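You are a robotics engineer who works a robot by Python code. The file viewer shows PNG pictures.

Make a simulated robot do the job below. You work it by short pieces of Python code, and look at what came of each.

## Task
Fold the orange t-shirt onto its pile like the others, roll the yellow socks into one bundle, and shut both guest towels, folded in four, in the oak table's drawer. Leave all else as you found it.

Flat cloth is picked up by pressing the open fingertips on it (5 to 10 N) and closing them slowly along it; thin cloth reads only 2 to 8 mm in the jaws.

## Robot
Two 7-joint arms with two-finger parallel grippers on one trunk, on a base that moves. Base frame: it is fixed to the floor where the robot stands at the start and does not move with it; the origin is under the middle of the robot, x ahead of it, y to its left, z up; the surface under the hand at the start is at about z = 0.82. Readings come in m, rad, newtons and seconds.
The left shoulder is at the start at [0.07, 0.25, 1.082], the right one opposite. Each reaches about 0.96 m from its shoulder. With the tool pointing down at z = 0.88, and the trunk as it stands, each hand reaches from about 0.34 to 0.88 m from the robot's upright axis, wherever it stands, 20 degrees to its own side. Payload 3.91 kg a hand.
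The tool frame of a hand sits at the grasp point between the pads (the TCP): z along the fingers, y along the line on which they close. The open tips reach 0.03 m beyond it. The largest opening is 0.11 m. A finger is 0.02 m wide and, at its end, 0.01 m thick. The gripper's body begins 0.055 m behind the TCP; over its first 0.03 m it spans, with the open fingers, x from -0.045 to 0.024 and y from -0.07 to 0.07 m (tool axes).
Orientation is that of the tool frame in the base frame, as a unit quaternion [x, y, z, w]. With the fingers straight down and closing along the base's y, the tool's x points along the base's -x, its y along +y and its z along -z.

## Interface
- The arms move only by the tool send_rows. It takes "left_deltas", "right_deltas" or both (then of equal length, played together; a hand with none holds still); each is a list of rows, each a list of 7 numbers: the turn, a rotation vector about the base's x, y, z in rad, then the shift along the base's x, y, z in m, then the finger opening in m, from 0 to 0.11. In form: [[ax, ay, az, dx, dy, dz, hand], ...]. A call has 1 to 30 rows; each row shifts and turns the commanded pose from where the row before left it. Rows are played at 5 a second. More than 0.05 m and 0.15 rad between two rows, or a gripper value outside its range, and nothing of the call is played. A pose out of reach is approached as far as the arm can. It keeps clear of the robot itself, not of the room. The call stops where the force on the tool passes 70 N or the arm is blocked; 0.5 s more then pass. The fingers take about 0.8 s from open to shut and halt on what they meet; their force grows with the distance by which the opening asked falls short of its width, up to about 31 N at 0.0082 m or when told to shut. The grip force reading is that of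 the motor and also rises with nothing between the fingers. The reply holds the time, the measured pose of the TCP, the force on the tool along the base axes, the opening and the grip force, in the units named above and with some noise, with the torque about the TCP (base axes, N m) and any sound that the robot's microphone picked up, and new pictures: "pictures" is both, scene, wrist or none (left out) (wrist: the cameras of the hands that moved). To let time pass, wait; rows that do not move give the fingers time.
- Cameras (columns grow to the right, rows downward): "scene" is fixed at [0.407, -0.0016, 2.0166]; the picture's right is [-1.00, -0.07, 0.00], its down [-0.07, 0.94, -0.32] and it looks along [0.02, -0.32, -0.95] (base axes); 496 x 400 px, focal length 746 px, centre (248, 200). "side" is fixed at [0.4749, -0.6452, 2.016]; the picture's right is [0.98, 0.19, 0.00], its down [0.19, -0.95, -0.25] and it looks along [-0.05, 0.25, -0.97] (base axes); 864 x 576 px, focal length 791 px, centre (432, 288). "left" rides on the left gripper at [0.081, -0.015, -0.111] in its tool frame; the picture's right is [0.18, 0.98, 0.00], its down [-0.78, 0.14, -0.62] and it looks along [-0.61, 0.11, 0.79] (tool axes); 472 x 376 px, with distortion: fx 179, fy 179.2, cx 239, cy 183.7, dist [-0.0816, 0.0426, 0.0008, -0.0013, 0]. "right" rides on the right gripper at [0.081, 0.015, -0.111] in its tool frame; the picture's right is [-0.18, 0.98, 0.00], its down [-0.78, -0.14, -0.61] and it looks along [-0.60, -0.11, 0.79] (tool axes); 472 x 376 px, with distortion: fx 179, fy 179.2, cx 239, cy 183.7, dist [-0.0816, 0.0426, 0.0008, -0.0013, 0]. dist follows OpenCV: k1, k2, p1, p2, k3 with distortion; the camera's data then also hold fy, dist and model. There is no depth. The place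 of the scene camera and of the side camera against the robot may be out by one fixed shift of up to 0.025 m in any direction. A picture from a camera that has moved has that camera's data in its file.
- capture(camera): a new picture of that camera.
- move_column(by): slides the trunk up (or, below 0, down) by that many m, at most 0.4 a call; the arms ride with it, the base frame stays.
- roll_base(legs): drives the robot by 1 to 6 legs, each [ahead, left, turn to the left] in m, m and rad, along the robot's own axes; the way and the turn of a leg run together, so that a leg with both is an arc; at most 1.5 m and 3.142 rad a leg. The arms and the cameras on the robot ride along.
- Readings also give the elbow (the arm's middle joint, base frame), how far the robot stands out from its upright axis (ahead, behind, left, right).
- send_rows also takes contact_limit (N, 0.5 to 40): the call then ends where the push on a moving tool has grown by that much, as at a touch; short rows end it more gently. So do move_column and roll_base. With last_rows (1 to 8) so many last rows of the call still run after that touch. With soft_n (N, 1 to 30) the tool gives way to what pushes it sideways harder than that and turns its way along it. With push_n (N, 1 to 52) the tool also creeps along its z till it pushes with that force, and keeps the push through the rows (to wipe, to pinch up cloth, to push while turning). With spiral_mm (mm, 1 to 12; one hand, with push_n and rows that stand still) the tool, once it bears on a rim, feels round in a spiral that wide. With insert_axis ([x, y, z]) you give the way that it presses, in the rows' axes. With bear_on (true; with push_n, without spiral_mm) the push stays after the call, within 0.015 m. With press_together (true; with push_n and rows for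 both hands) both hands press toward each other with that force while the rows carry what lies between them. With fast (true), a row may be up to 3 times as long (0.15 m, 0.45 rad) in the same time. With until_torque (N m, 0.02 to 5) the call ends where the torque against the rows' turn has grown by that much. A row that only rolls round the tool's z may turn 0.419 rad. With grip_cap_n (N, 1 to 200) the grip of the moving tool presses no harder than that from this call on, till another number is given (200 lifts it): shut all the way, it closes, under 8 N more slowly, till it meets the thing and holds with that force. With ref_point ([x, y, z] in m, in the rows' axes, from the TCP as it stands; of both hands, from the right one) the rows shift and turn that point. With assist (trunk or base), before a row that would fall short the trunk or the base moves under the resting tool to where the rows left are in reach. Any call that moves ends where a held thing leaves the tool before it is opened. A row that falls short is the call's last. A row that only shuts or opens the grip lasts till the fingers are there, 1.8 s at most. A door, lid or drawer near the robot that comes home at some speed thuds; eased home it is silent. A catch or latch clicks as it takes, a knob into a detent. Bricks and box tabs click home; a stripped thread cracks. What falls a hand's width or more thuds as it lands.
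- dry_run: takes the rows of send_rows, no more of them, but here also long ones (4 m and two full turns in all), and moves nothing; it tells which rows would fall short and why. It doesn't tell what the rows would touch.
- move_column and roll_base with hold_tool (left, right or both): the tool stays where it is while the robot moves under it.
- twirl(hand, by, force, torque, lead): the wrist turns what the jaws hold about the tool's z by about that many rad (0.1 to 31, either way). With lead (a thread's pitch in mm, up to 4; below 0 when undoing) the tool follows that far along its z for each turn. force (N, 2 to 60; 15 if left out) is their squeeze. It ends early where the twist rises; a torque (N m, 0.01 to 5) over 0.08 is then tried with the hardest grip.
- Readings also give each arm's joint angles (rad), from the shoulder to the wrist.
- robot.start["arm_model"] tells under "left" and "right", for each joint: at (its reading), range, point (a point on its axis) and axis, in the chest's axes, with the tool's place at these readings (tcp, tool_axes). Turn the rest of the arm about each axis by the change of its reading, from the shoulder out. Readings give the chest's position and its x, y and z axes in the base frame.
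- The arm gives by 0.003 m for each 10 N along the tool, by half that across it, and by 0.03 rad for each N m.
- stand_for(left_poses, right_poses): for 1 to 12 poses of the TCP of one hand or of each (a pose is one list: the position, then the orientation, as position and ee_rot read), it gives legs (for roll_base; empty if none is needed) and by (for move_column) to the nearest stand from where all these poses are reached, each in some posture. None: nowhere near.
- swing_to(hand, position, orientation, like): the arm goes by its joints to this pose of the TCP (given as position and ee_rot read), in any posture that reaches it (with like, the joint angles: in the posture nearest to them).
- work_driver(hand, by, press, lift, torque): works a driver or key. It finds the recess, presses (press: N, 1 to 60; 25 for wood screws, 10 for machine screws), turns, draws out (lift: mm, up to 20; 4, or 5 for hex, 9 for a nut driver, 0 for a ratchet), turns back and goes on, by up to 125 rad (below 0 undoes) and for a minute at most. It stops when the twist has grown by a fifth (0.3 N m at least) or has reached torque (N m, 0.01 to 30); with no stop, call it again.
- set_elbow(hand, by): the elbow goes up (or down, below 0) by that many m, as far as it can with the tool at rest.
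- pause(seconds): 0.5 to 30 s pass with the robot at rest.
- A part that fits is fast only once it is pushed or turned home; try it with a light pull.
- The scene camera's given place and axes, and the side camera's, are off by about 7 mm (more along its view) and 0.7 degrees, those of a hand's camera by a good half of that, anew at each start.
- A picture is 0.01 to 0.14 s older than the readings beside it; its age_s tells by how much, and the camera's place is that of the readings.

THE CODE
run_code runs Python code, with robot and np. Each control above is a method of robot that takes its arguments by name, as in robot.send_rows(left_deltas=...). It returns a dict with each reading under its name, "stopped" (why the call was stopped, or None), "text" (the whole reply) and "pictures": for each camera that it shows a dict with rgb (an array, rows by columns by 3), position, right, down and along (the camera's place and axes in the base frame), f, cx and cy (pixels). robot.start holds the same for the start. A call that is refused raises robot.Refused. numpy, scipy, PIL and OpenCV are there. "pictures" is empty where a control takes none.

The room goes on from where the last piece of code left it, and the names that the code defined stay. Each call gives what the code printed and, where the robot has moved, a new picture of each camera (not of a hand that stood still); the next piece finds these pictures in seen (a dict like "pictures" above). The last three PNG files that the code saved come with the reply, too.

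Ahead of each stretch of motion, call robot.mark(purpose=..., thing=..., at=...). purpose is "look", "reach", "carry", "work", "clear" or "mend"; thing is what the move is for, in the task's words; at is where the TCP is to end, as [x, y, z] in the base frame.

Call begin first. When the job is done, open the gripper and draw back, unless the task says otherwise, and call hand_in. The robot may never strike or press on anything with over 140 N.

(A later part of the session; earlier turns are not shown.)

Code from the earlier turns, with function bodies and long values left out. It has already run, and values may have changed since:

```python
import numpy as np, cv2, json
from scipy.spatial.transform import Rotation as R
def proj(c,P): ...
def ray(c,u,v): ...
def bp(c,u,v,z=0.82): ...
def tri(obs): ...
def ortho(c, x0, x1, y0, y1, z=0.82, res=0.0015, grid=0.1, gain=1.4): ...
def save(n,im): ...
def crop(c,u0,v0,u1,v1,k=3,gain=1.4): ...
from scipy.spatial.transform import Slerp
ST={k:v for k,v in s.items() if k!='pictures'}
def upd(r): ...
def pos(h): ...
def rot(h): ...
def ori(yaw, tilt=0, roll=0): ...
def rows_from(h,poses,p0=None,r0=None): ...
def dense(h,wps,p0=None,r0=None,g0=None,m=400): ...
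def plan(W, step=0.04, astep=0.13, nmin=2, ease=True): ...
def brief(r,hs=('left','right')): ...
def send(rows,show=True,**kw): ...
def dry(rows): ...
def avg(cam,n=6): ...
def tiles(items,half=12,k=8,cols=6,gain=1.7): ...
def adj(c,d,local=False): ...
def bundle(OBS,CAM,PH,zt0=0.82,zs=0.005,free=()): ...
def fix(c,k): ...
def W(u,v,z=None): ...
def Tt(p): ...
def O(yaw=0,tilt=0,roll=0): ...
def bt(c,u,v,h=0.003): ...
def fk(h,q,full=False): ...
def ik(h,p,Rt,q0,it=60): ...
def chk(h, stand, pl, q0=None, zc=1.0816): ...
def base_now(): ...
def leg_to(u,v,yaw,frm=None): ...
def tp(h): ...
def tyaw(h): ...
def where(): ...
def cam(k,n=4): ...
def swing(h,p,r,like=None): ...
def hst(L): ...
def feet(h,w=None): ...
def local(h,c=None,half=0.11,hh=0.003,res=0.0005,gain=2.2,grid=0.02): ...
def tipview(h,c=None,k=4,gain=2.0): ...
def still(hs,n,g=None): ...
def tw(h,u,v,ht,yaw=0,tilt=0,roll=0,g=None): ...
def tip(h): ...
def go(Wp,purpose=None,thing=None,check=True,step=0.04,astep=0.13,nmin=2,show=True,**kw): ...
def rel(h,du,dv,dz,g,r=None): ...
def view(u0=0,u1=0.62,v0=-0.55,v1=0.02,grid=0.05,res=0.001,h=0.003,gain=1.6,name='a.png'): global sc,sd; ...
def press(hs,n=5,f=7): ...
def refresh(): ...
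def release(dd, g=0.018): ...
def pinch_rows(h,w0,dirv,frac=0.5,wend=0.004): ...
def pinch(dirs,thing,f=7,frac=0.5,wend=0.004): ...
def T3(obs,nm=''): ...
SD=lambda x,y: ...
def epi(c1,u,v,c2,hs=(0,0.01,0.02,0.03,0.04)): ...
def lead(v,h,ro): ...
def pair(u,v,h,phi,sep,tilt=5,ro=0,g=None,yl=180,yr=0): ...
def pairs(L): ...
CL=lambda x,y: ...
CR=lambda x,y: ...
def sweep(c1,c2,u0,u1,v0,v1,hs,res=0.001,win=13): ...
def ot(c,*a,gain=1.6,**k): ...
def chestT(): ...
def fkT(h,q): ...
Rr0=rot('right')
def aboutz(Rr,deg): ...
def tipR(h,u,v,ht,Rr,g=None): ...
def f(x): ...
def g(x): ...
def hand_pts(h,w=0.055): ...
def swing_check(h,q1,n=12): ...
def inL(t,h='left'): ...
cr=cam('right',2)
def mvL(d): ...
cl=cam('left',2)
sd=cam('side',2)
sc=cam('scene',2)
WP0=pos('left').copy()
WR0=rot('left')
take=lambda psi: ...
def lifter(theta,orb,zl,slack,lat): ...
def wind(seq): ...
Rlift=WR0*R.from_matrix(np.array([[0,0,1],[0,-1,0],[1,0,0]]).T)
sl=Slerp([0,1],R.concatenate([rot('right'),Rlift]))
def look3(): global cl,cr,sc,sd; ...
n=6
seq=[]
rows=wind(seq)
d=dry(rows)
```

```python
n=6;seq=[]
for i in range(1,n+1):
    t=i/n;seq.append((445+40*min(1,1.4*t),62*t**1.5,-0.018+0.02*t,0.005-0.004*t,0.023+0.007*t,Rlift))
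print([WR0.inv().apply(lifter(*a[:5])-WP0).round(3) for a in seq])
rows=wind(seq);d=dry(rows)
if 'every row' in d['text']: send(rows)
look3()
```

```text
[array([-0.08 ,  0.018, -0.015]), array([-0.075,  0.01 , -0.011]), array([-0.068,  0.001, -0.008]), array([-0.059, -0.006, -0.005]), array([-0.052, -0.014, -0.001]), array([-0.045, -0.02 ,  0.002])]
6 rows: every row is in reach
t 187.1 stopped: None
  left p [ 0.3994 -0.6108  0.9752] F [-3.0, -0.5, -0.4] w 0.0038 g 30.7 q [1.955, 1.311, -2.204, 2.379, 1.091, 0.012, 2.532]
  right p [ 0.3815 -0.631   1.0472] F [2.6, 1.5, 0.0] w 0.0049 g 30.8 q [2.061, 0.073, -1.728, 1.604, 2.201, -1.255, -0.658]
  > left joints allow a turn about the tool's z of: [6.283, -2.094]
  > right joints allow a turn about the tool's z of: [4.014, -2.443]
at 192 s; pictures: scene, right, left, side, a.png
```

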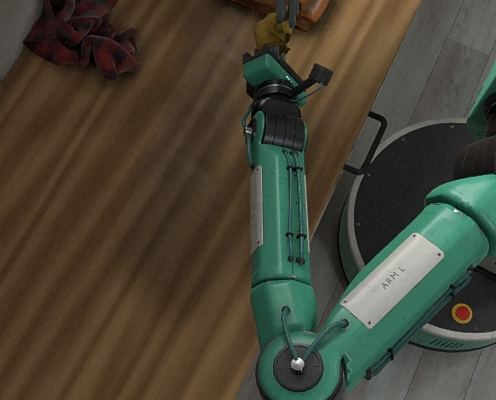

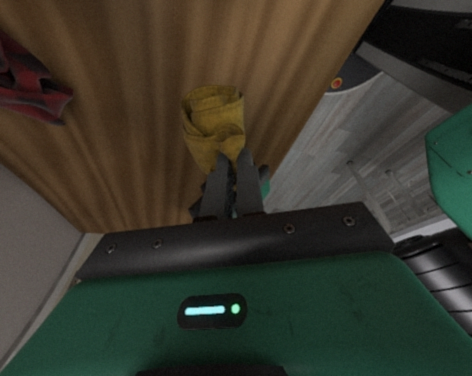

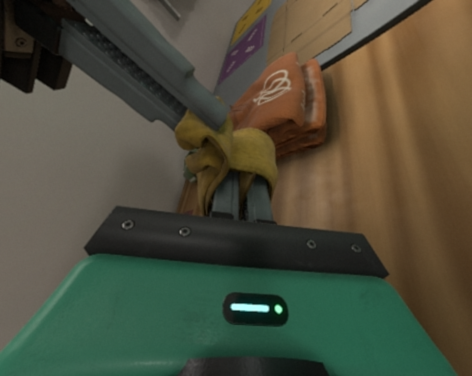

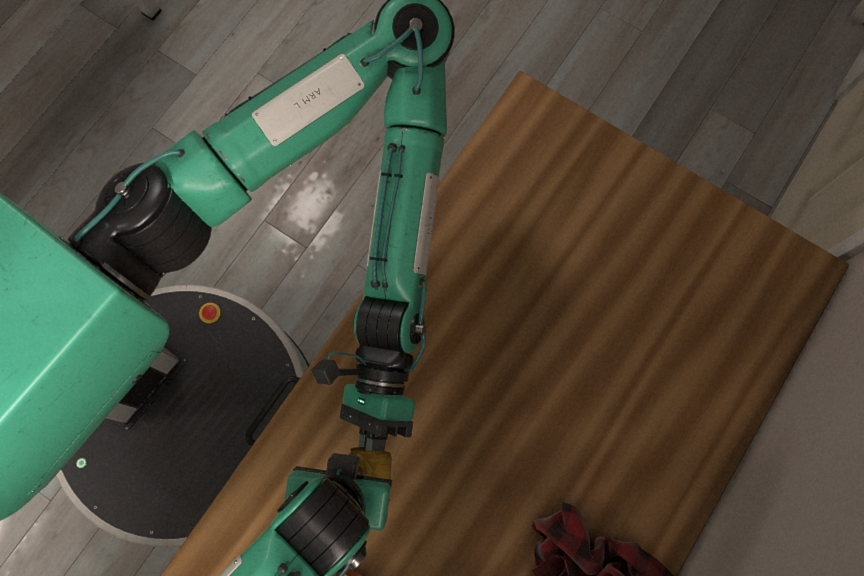

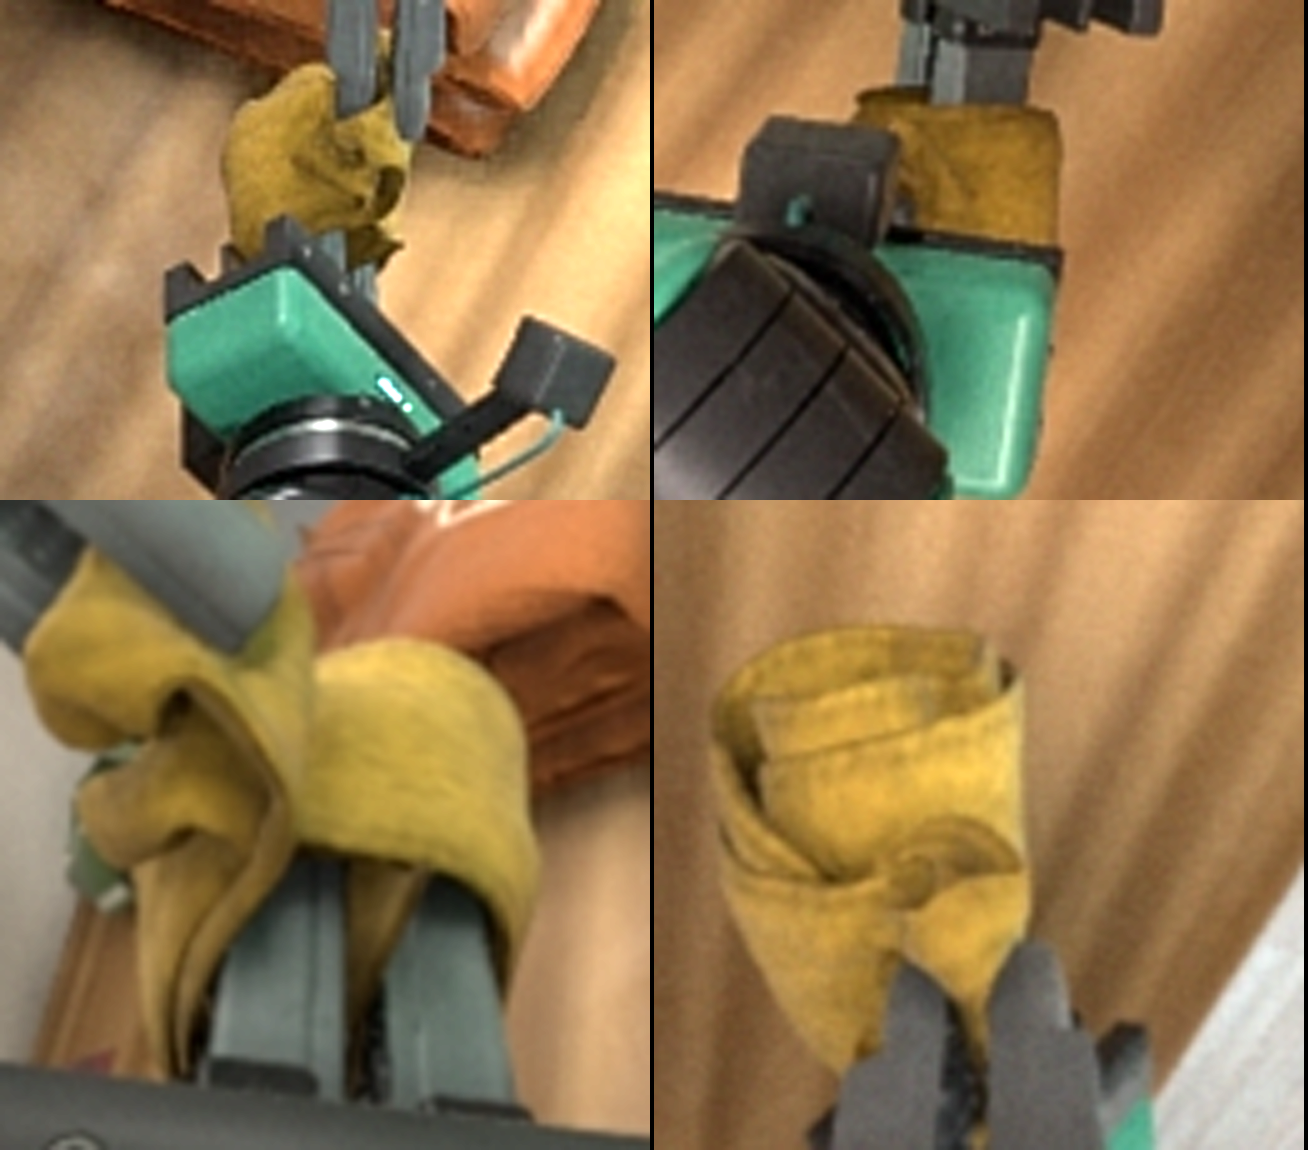

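```python
def RWpt(x,y,z,g,Rr=None):
    Rr=Rlift if Rr is None else Rr
    return (WP0+WR0.apply([x,y,z])-Rr.apply([0,0,0.03]),Rr,g)
def both(seqR,ths,gl=0.0):
    L=[(WP0,WR0*R.from_euler('z',-a,degrees=True),gl) for a in ths]
    rows={'left':rows_from('left',L),'right':rows_from('right',seqR)}
    for x in rows['left']:
        x[3:6]=[0,0,0];ax=WR0.apply([0,0,1]);x[:3]=[float(k) for k in ax*np.dot(ax,x[:3])]
    return rows
robot.mark(purpose='work',thing='yellow socks',at=RWpt(-0.03,-0.06,0.004,0)[0].tolist())
rows=both([RWpt(-0.044,-0.023,0.002,0.018),RWpt(-0.043,-0.026,0.002,0.018)],[485,485]);send(rows)
if ST['right_grasp_force']<6:
    rows=both([RWpt(-0.040,-0.036,0.002,0.018),RWpt(-0.033,-0.048,0.003,0.018),RWpt(-0.022,-0.056,0.004,0.018),RWpt(-0.012,-0.06,0.004,0.018)],[480,470,458,448])
    d=dry(rows)
    if 'every row' in d['text']: send(rows)
look3()
```

```text
t 193.2 stopped: None
  left p [ 0.4    -0.6107  0.975 ] F [-0.4, 0.6, -0.2] w 0.0038 g 31.7 q [1.958, 1.311, -2.21, 2.379, 1.091, 0.016, 2.534]
  right p [ 0.3752 -0.6308  1.0445] F [-0.2, 0.2, 0.0] w 0.0182 g 0.0 q [2.059, 0.079, -1.728, 1.621, 2.203, -1.253, -0.648]
  > left joints allow a turn about the tool's z of: [6.283, -2.094]
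  > right joints allow a turn about the tool's z of: [4.014, -2.443]
4 rows: every row is in reach
t 195.0 stopped: None
  left p [ 0.3998 -0.6103  0.975 ] F [-0.3, 0.2, -0.3] w 0.0038 g 30.7 q [1.92, 1.318, -2.171, 2.379, 0.787, 0.003, 2.19]
  right p [ 0.3415 -0.6282  1.0146] F [-0.2, 0.4, -0.2] w 0.0182 g 0.0 q [2.053, 0.106, -1.756, 1.761, 2.159, -1.168, -0.564]
  > left joints allow a turn about the tool's z of: [6.283, -2.793]
  > right joints allow a turn about the tool's z of: [4.014, -2.618]
at 195 s; pictures: scene, right, left, side, a.png
```

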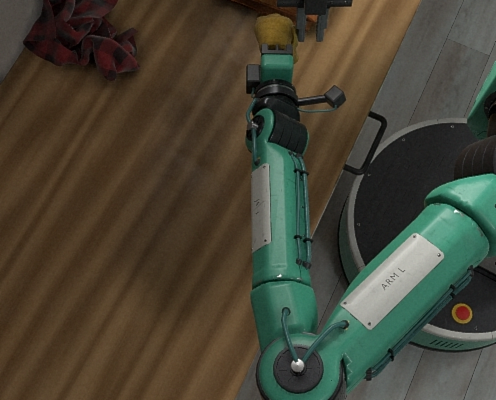

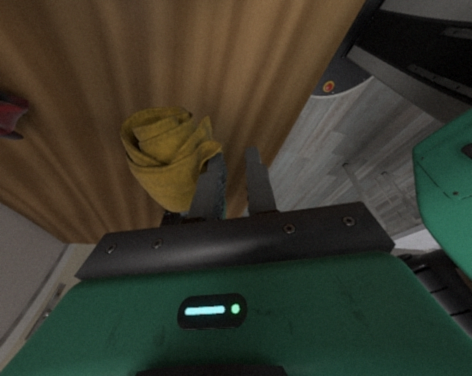

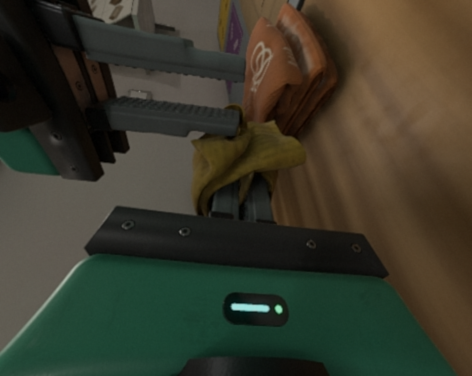

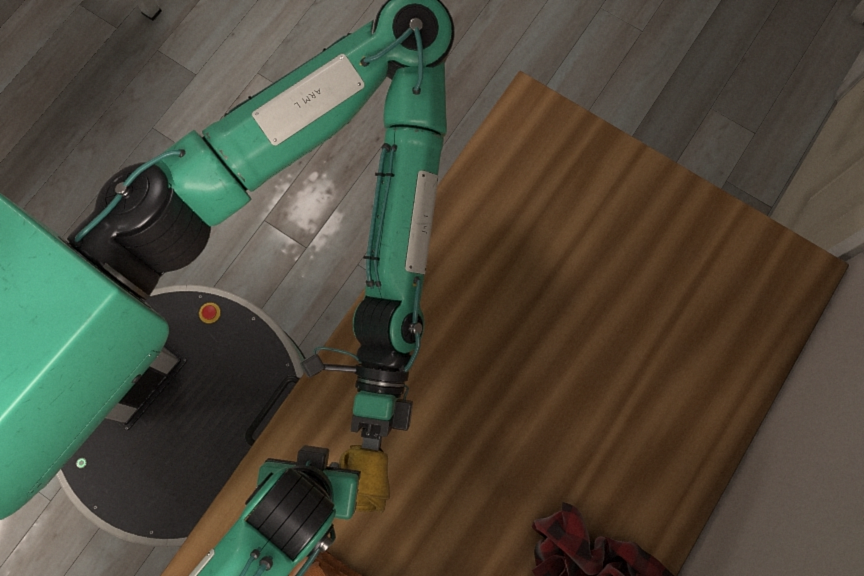

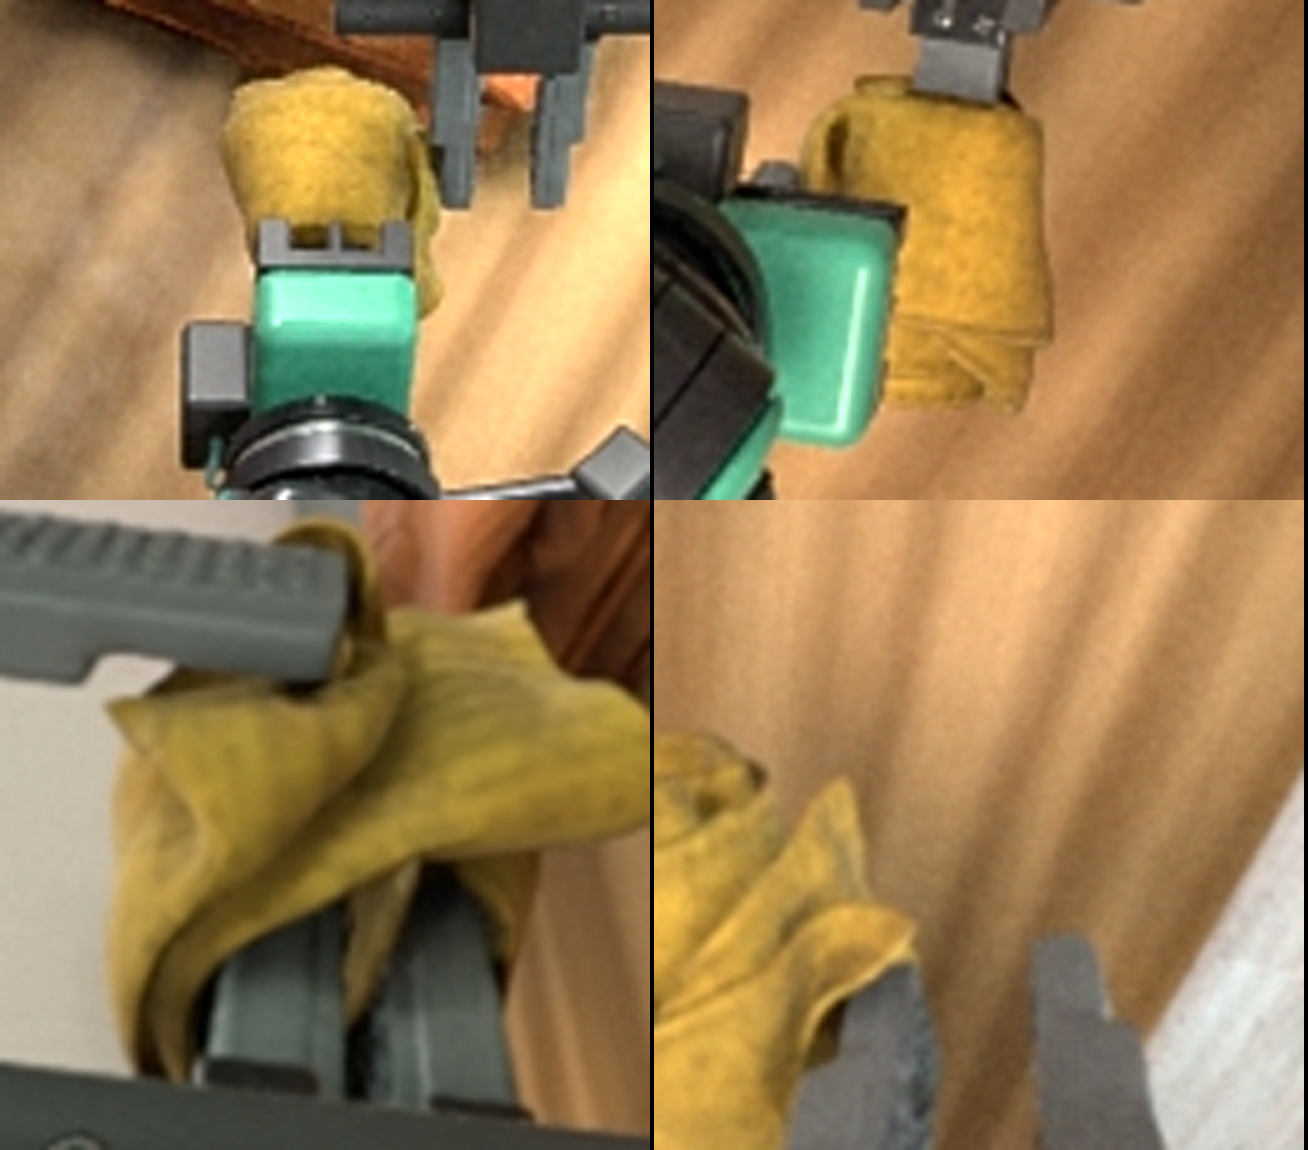

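```python
rows={'right':rows_from('right',[RWpt(0.0,-0.058,0.005,0.018),RWpt(0.014,-0.057,0.005,0.018),RWpt(0.028,-0.057,0.005,0.018),RWpt(0.036,-0.066,0.008,0.018),RWpt(0.03,-0.08,0.02,0.022)])}
d=dry(rows)
if 'every row' in d['text']: send(rows)
look3()
```

```text
5 rows: every row is in reach
t 196.9 stopped: None
  right p [ 0.3219 -0.6336  0.9702] F [0.0, 0.2, -0.6] w 0.022 g 0.0 q [2.021, 0.129, -1.817, 1.862, 2.084, -1.065, -0.513]
  > right joints allow a turn about the tool's z of: [4.014, -2.618]
at 197 s; pictures: scene, right, side, a.png
```

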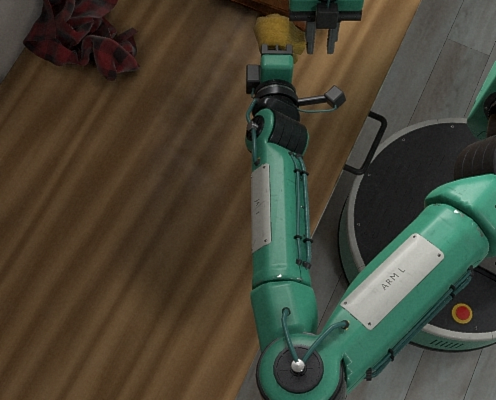

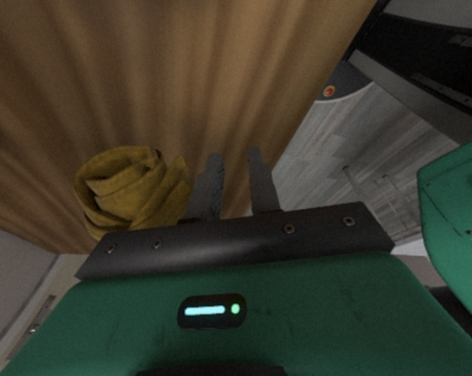

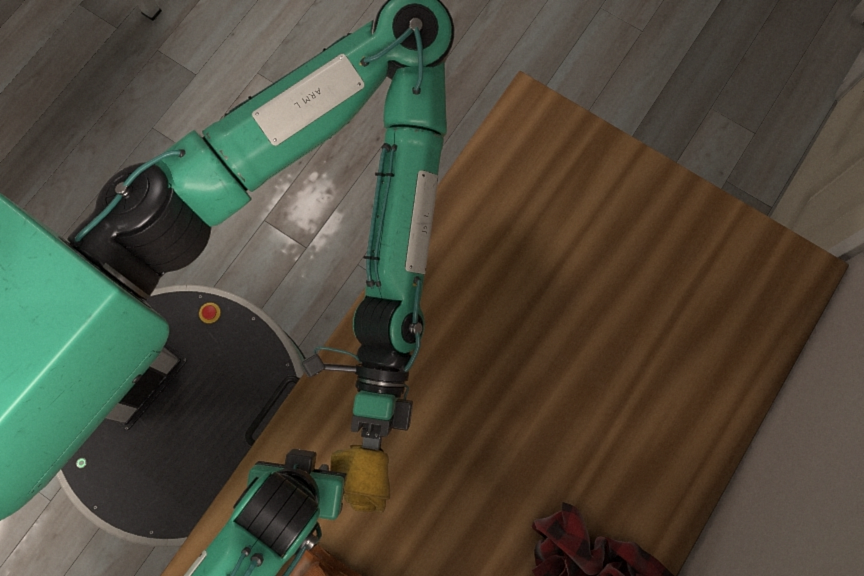

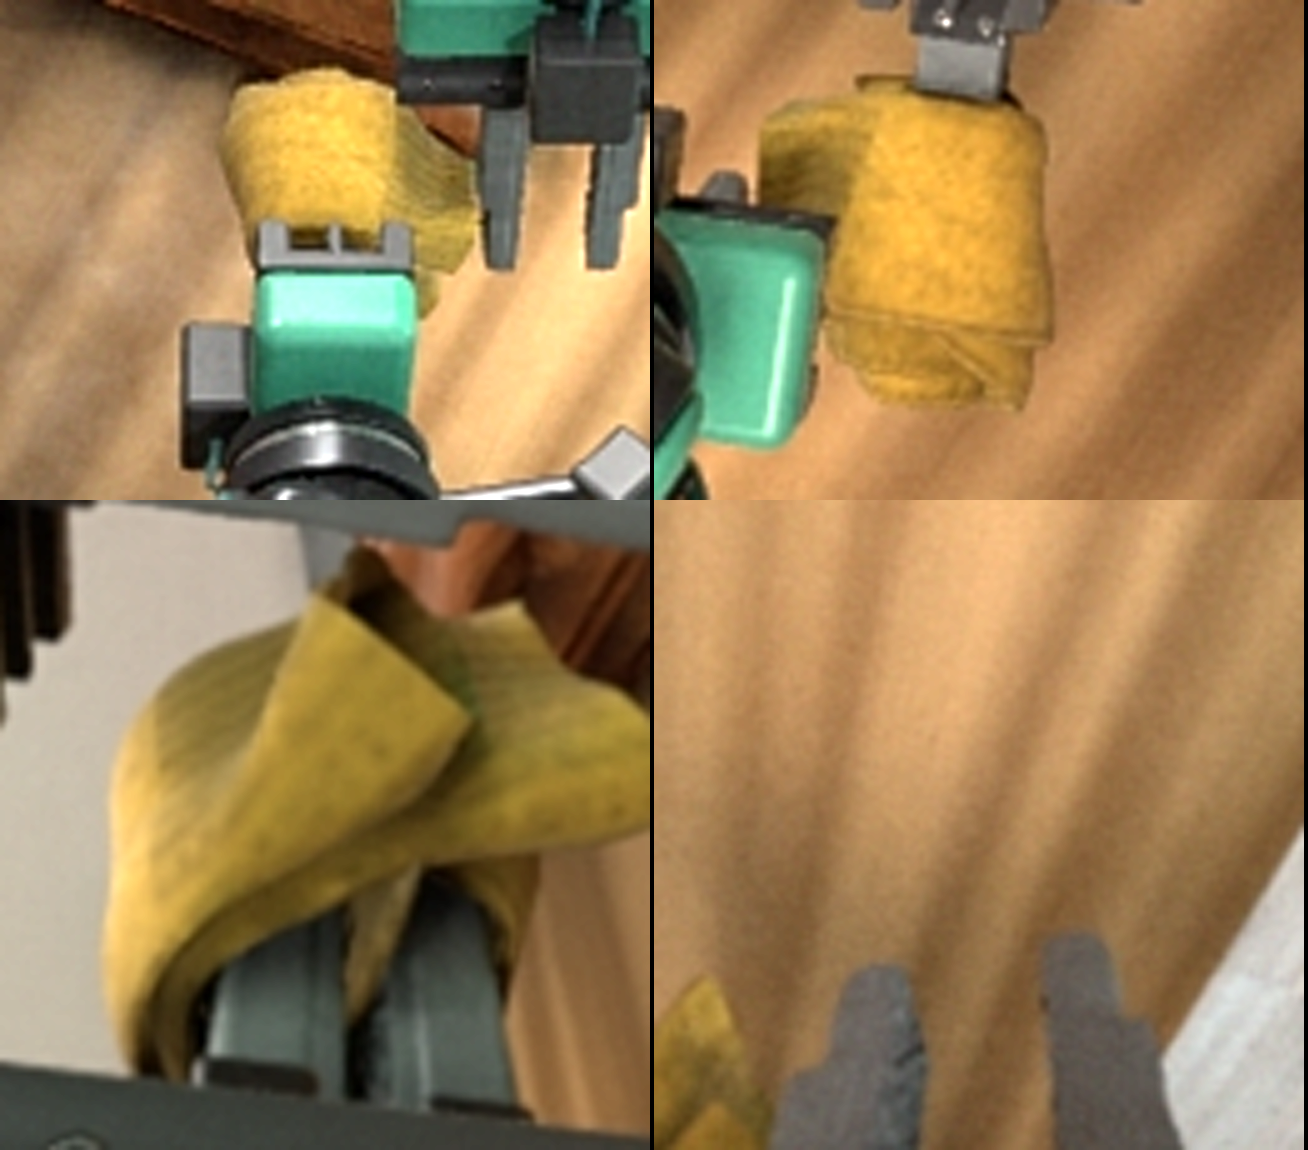

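```python
Wp={'right':[RWpt(0.026,-0.088,0.06,0.035),RWpt(0.02,-0.055,0.097,0.06),RWpt(0.018,-0.008,0.095,0.082),RWpt(0.018,-0.003,0.047,0.082)]}
go(Wp,'reach','yellow socks',step=0.025)
look3()
save('b.png',crop(cr,130,90,340,230,k=5,gain=2.2))
```

```text
t 199.3 stopped: None
  right p [ 0.4004 -0.6597  0.9744] F [0.0, 0.0, -0.5] w 0.0821 g 0.0 q [1.96, 0.094, -1.82, 1.609, 2.119, -1.18, -0.717]
  > right joints allow a turn about the tool's z of: [4.189, -2.443]
at 199 s; pictures: scene, right, side, a.png, b.png
```

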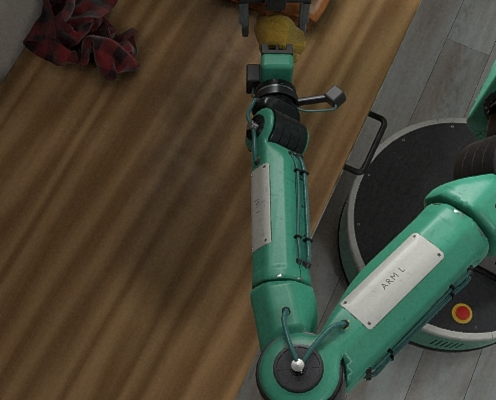

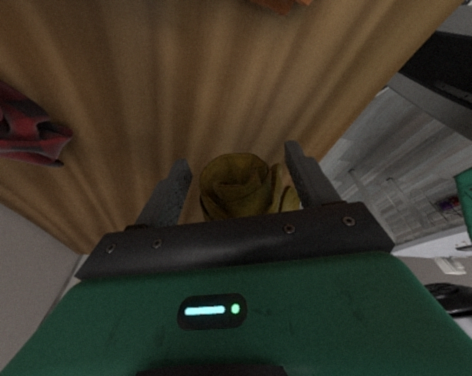

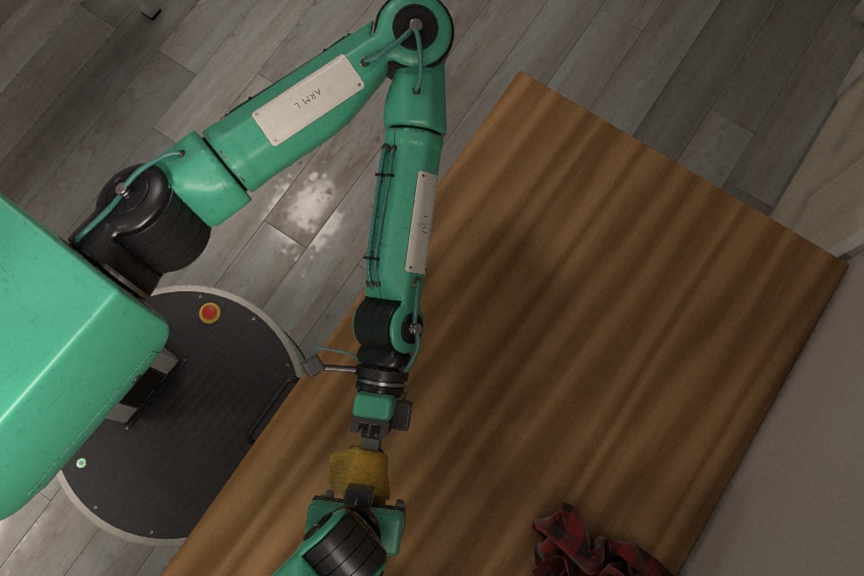

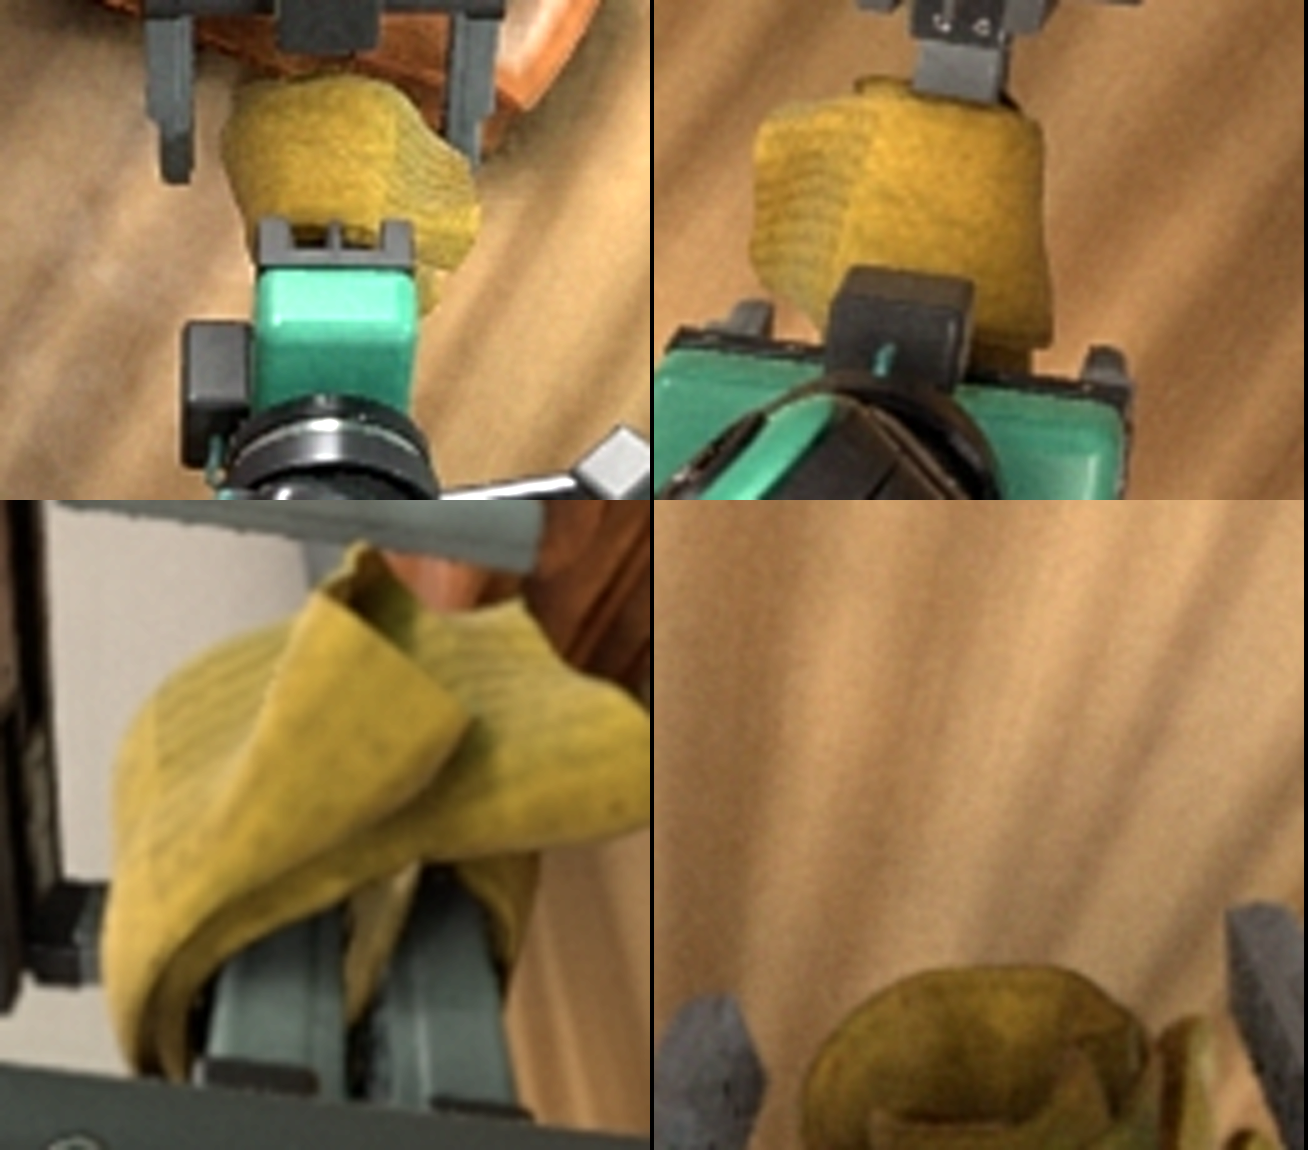

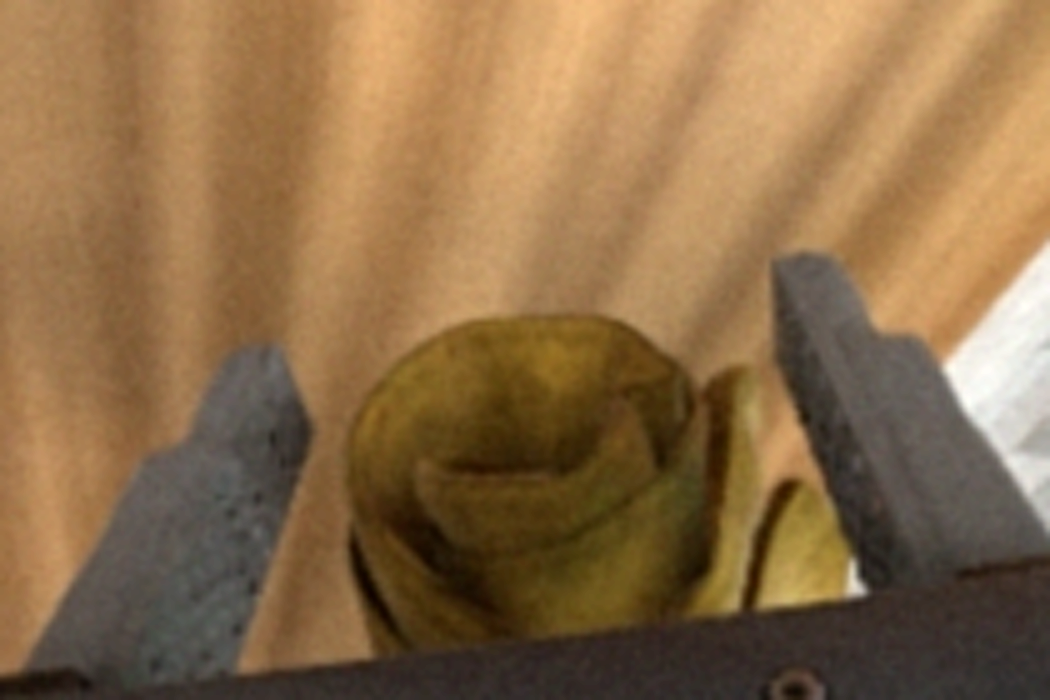

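```python
pr=(pos('right'),rot('right'))
rows=both([(*pr,0.082)]*3,[433,418,403]);dry(rows);robot.mark(purpose='work',thing='yellow socks',at=pos('right').tolist());send(rows,show=False)
r=send({'right':[[0,0,0,0,0,0,0.05],[0,0,0,0,0,0,0.0]]},grip_cap_n=6)
look3()
save('b.png',crop(cr,130,90,340,230,k=5,gain=2.2))
```

```text
3 rows: every row is in reach
t 206.1 stopped: None
  right p [ 0.4017 -0.6595  0.9743] F [3.9, -0.5, -0.4] w 0.0099 g 5.5 q [1.957, 0.093, -1.815, 1.606, 2.11, -1.185, -0.709]
  > right joints allow a turn about the tool's z of: [4.189, -2.443]
at 206 s; pictures: scene, right, left, side, a.png, b.png
```

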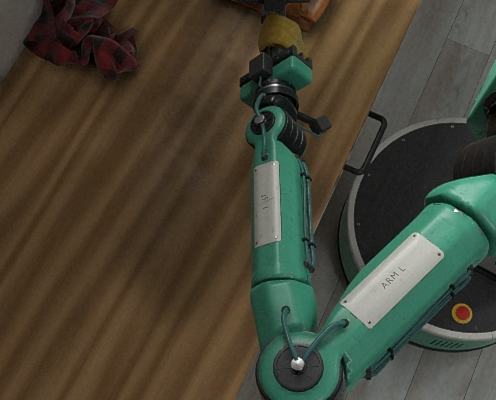

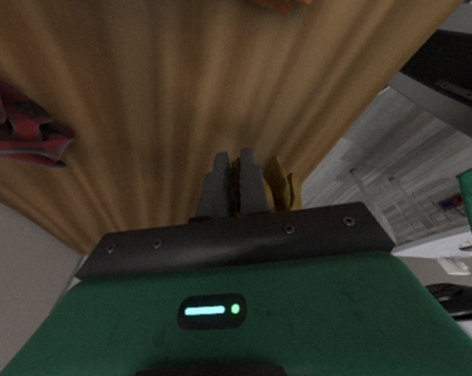

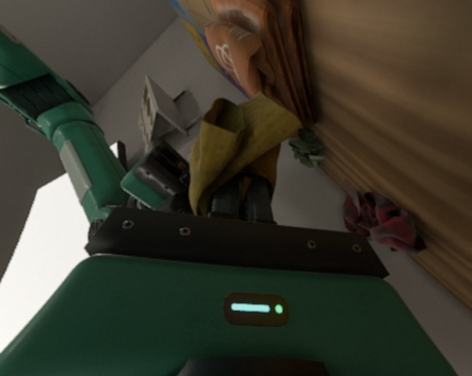

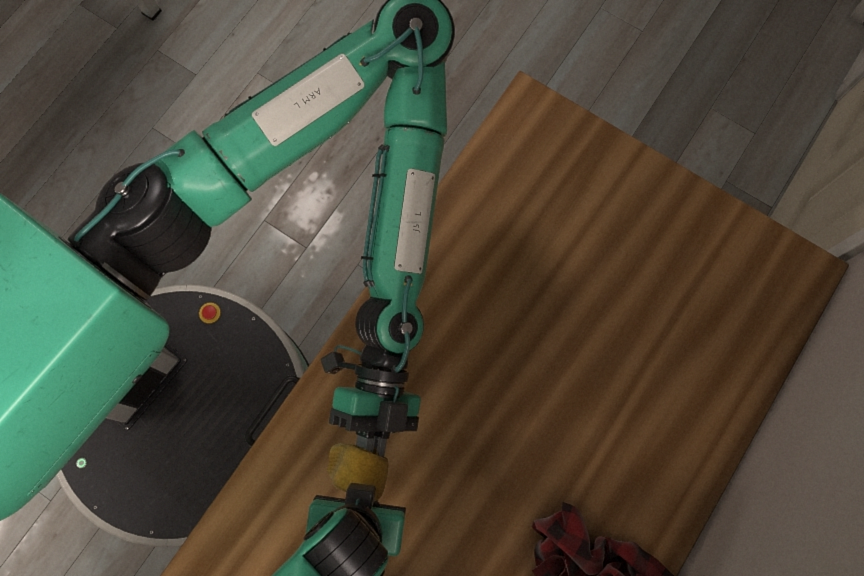

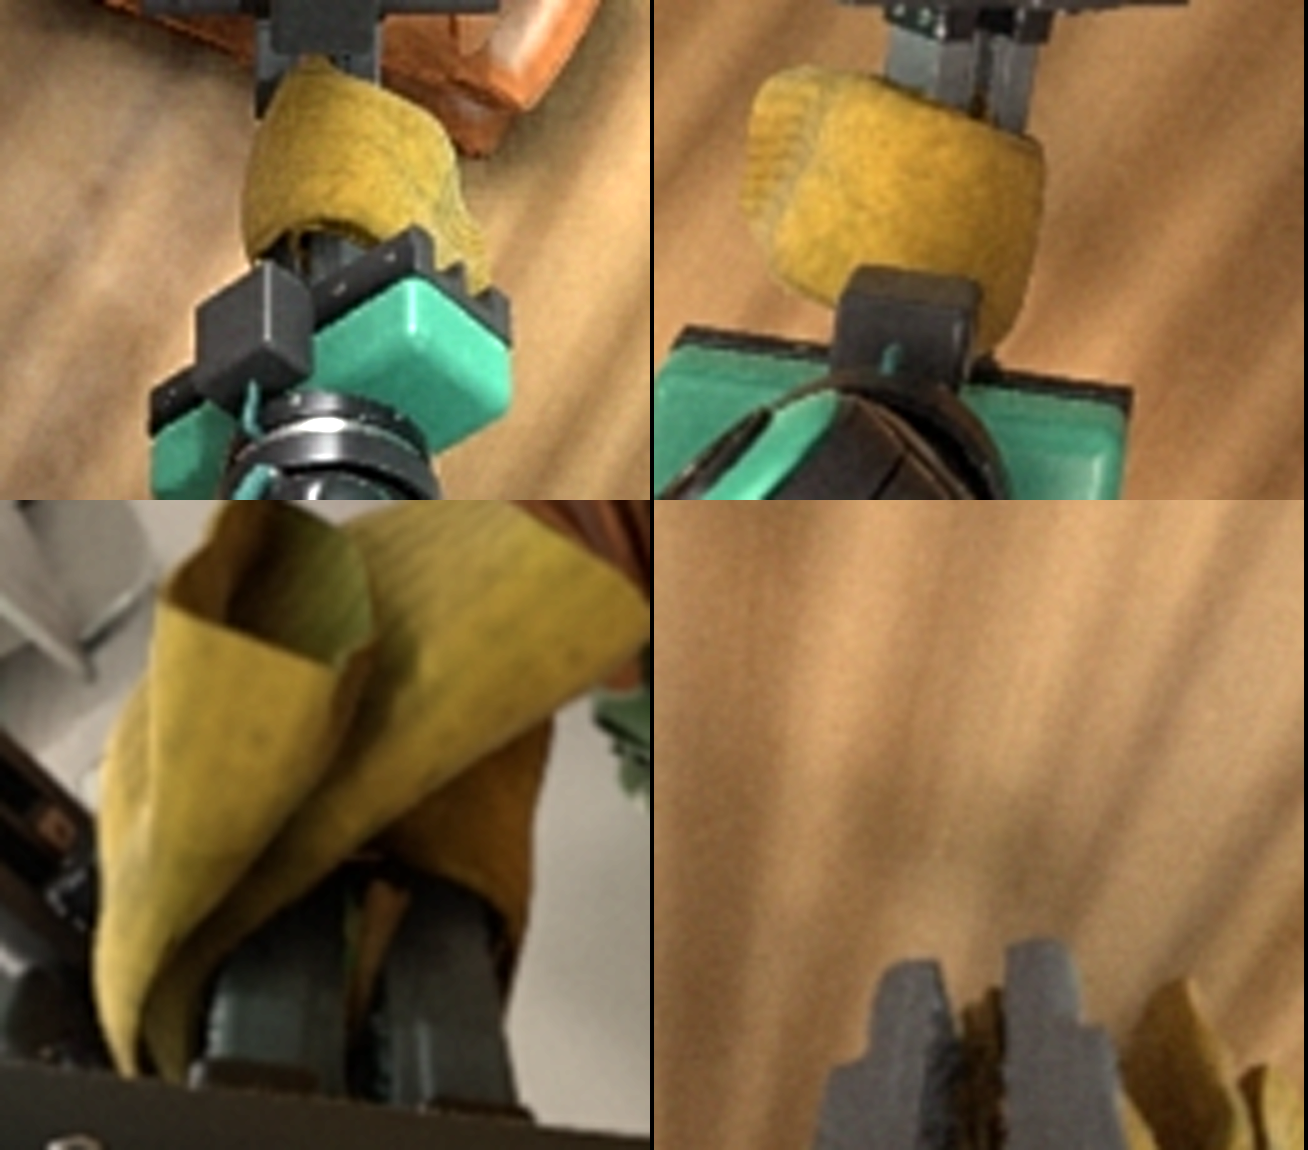

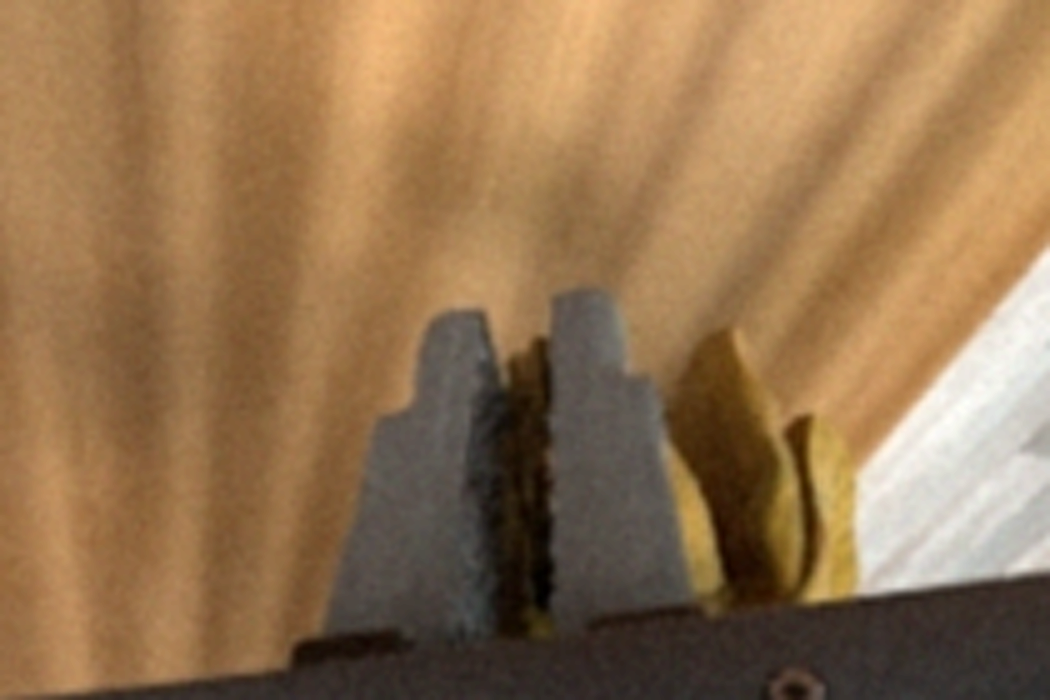

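```python
robot.mark(purpose='work',thing='yellow socks',at=(pos('right')+WR0.apply([0,0,0.066])).tolist())
r=send({'left':[[0,0,0,0,0,0,0.009],[0,0,0,0,0,0,0.009]]})
r=go({'right':[(pos('right')+WR0.apply([0,0.001,0.068]),None,None)]},step=0.014)
look3()
save('b.png',crop(cr,130,90,340,230,k=5,gain=2.2))
```

```text
t 212.1 stopped: None
  left p [ 0.3985 -0.6109  0.9749] F [-0.4, 1.5, 0.2] w 0.0095 g 0.0 q [1.958, 1.311, -2.21, 2.377, 0.415, 0.021, 1.782]
  > left joints allow a turn about the tool's z of: [6.283, -3.665]
t 213.8 stopped: None
  right p [ 0.4057 -0.7256  0.9588] F [0.1, 0.4, -0.2] w 0.0057 g 5.0 q [1.923, 0.216, -1.847, 1.634, 2.077, -1.196, -0.805]
  > right joints allow a turn about the tool's z of: [4.189, -2.269]
at 218 s; pictures: scene, right, left, side, a.png, b.png
```

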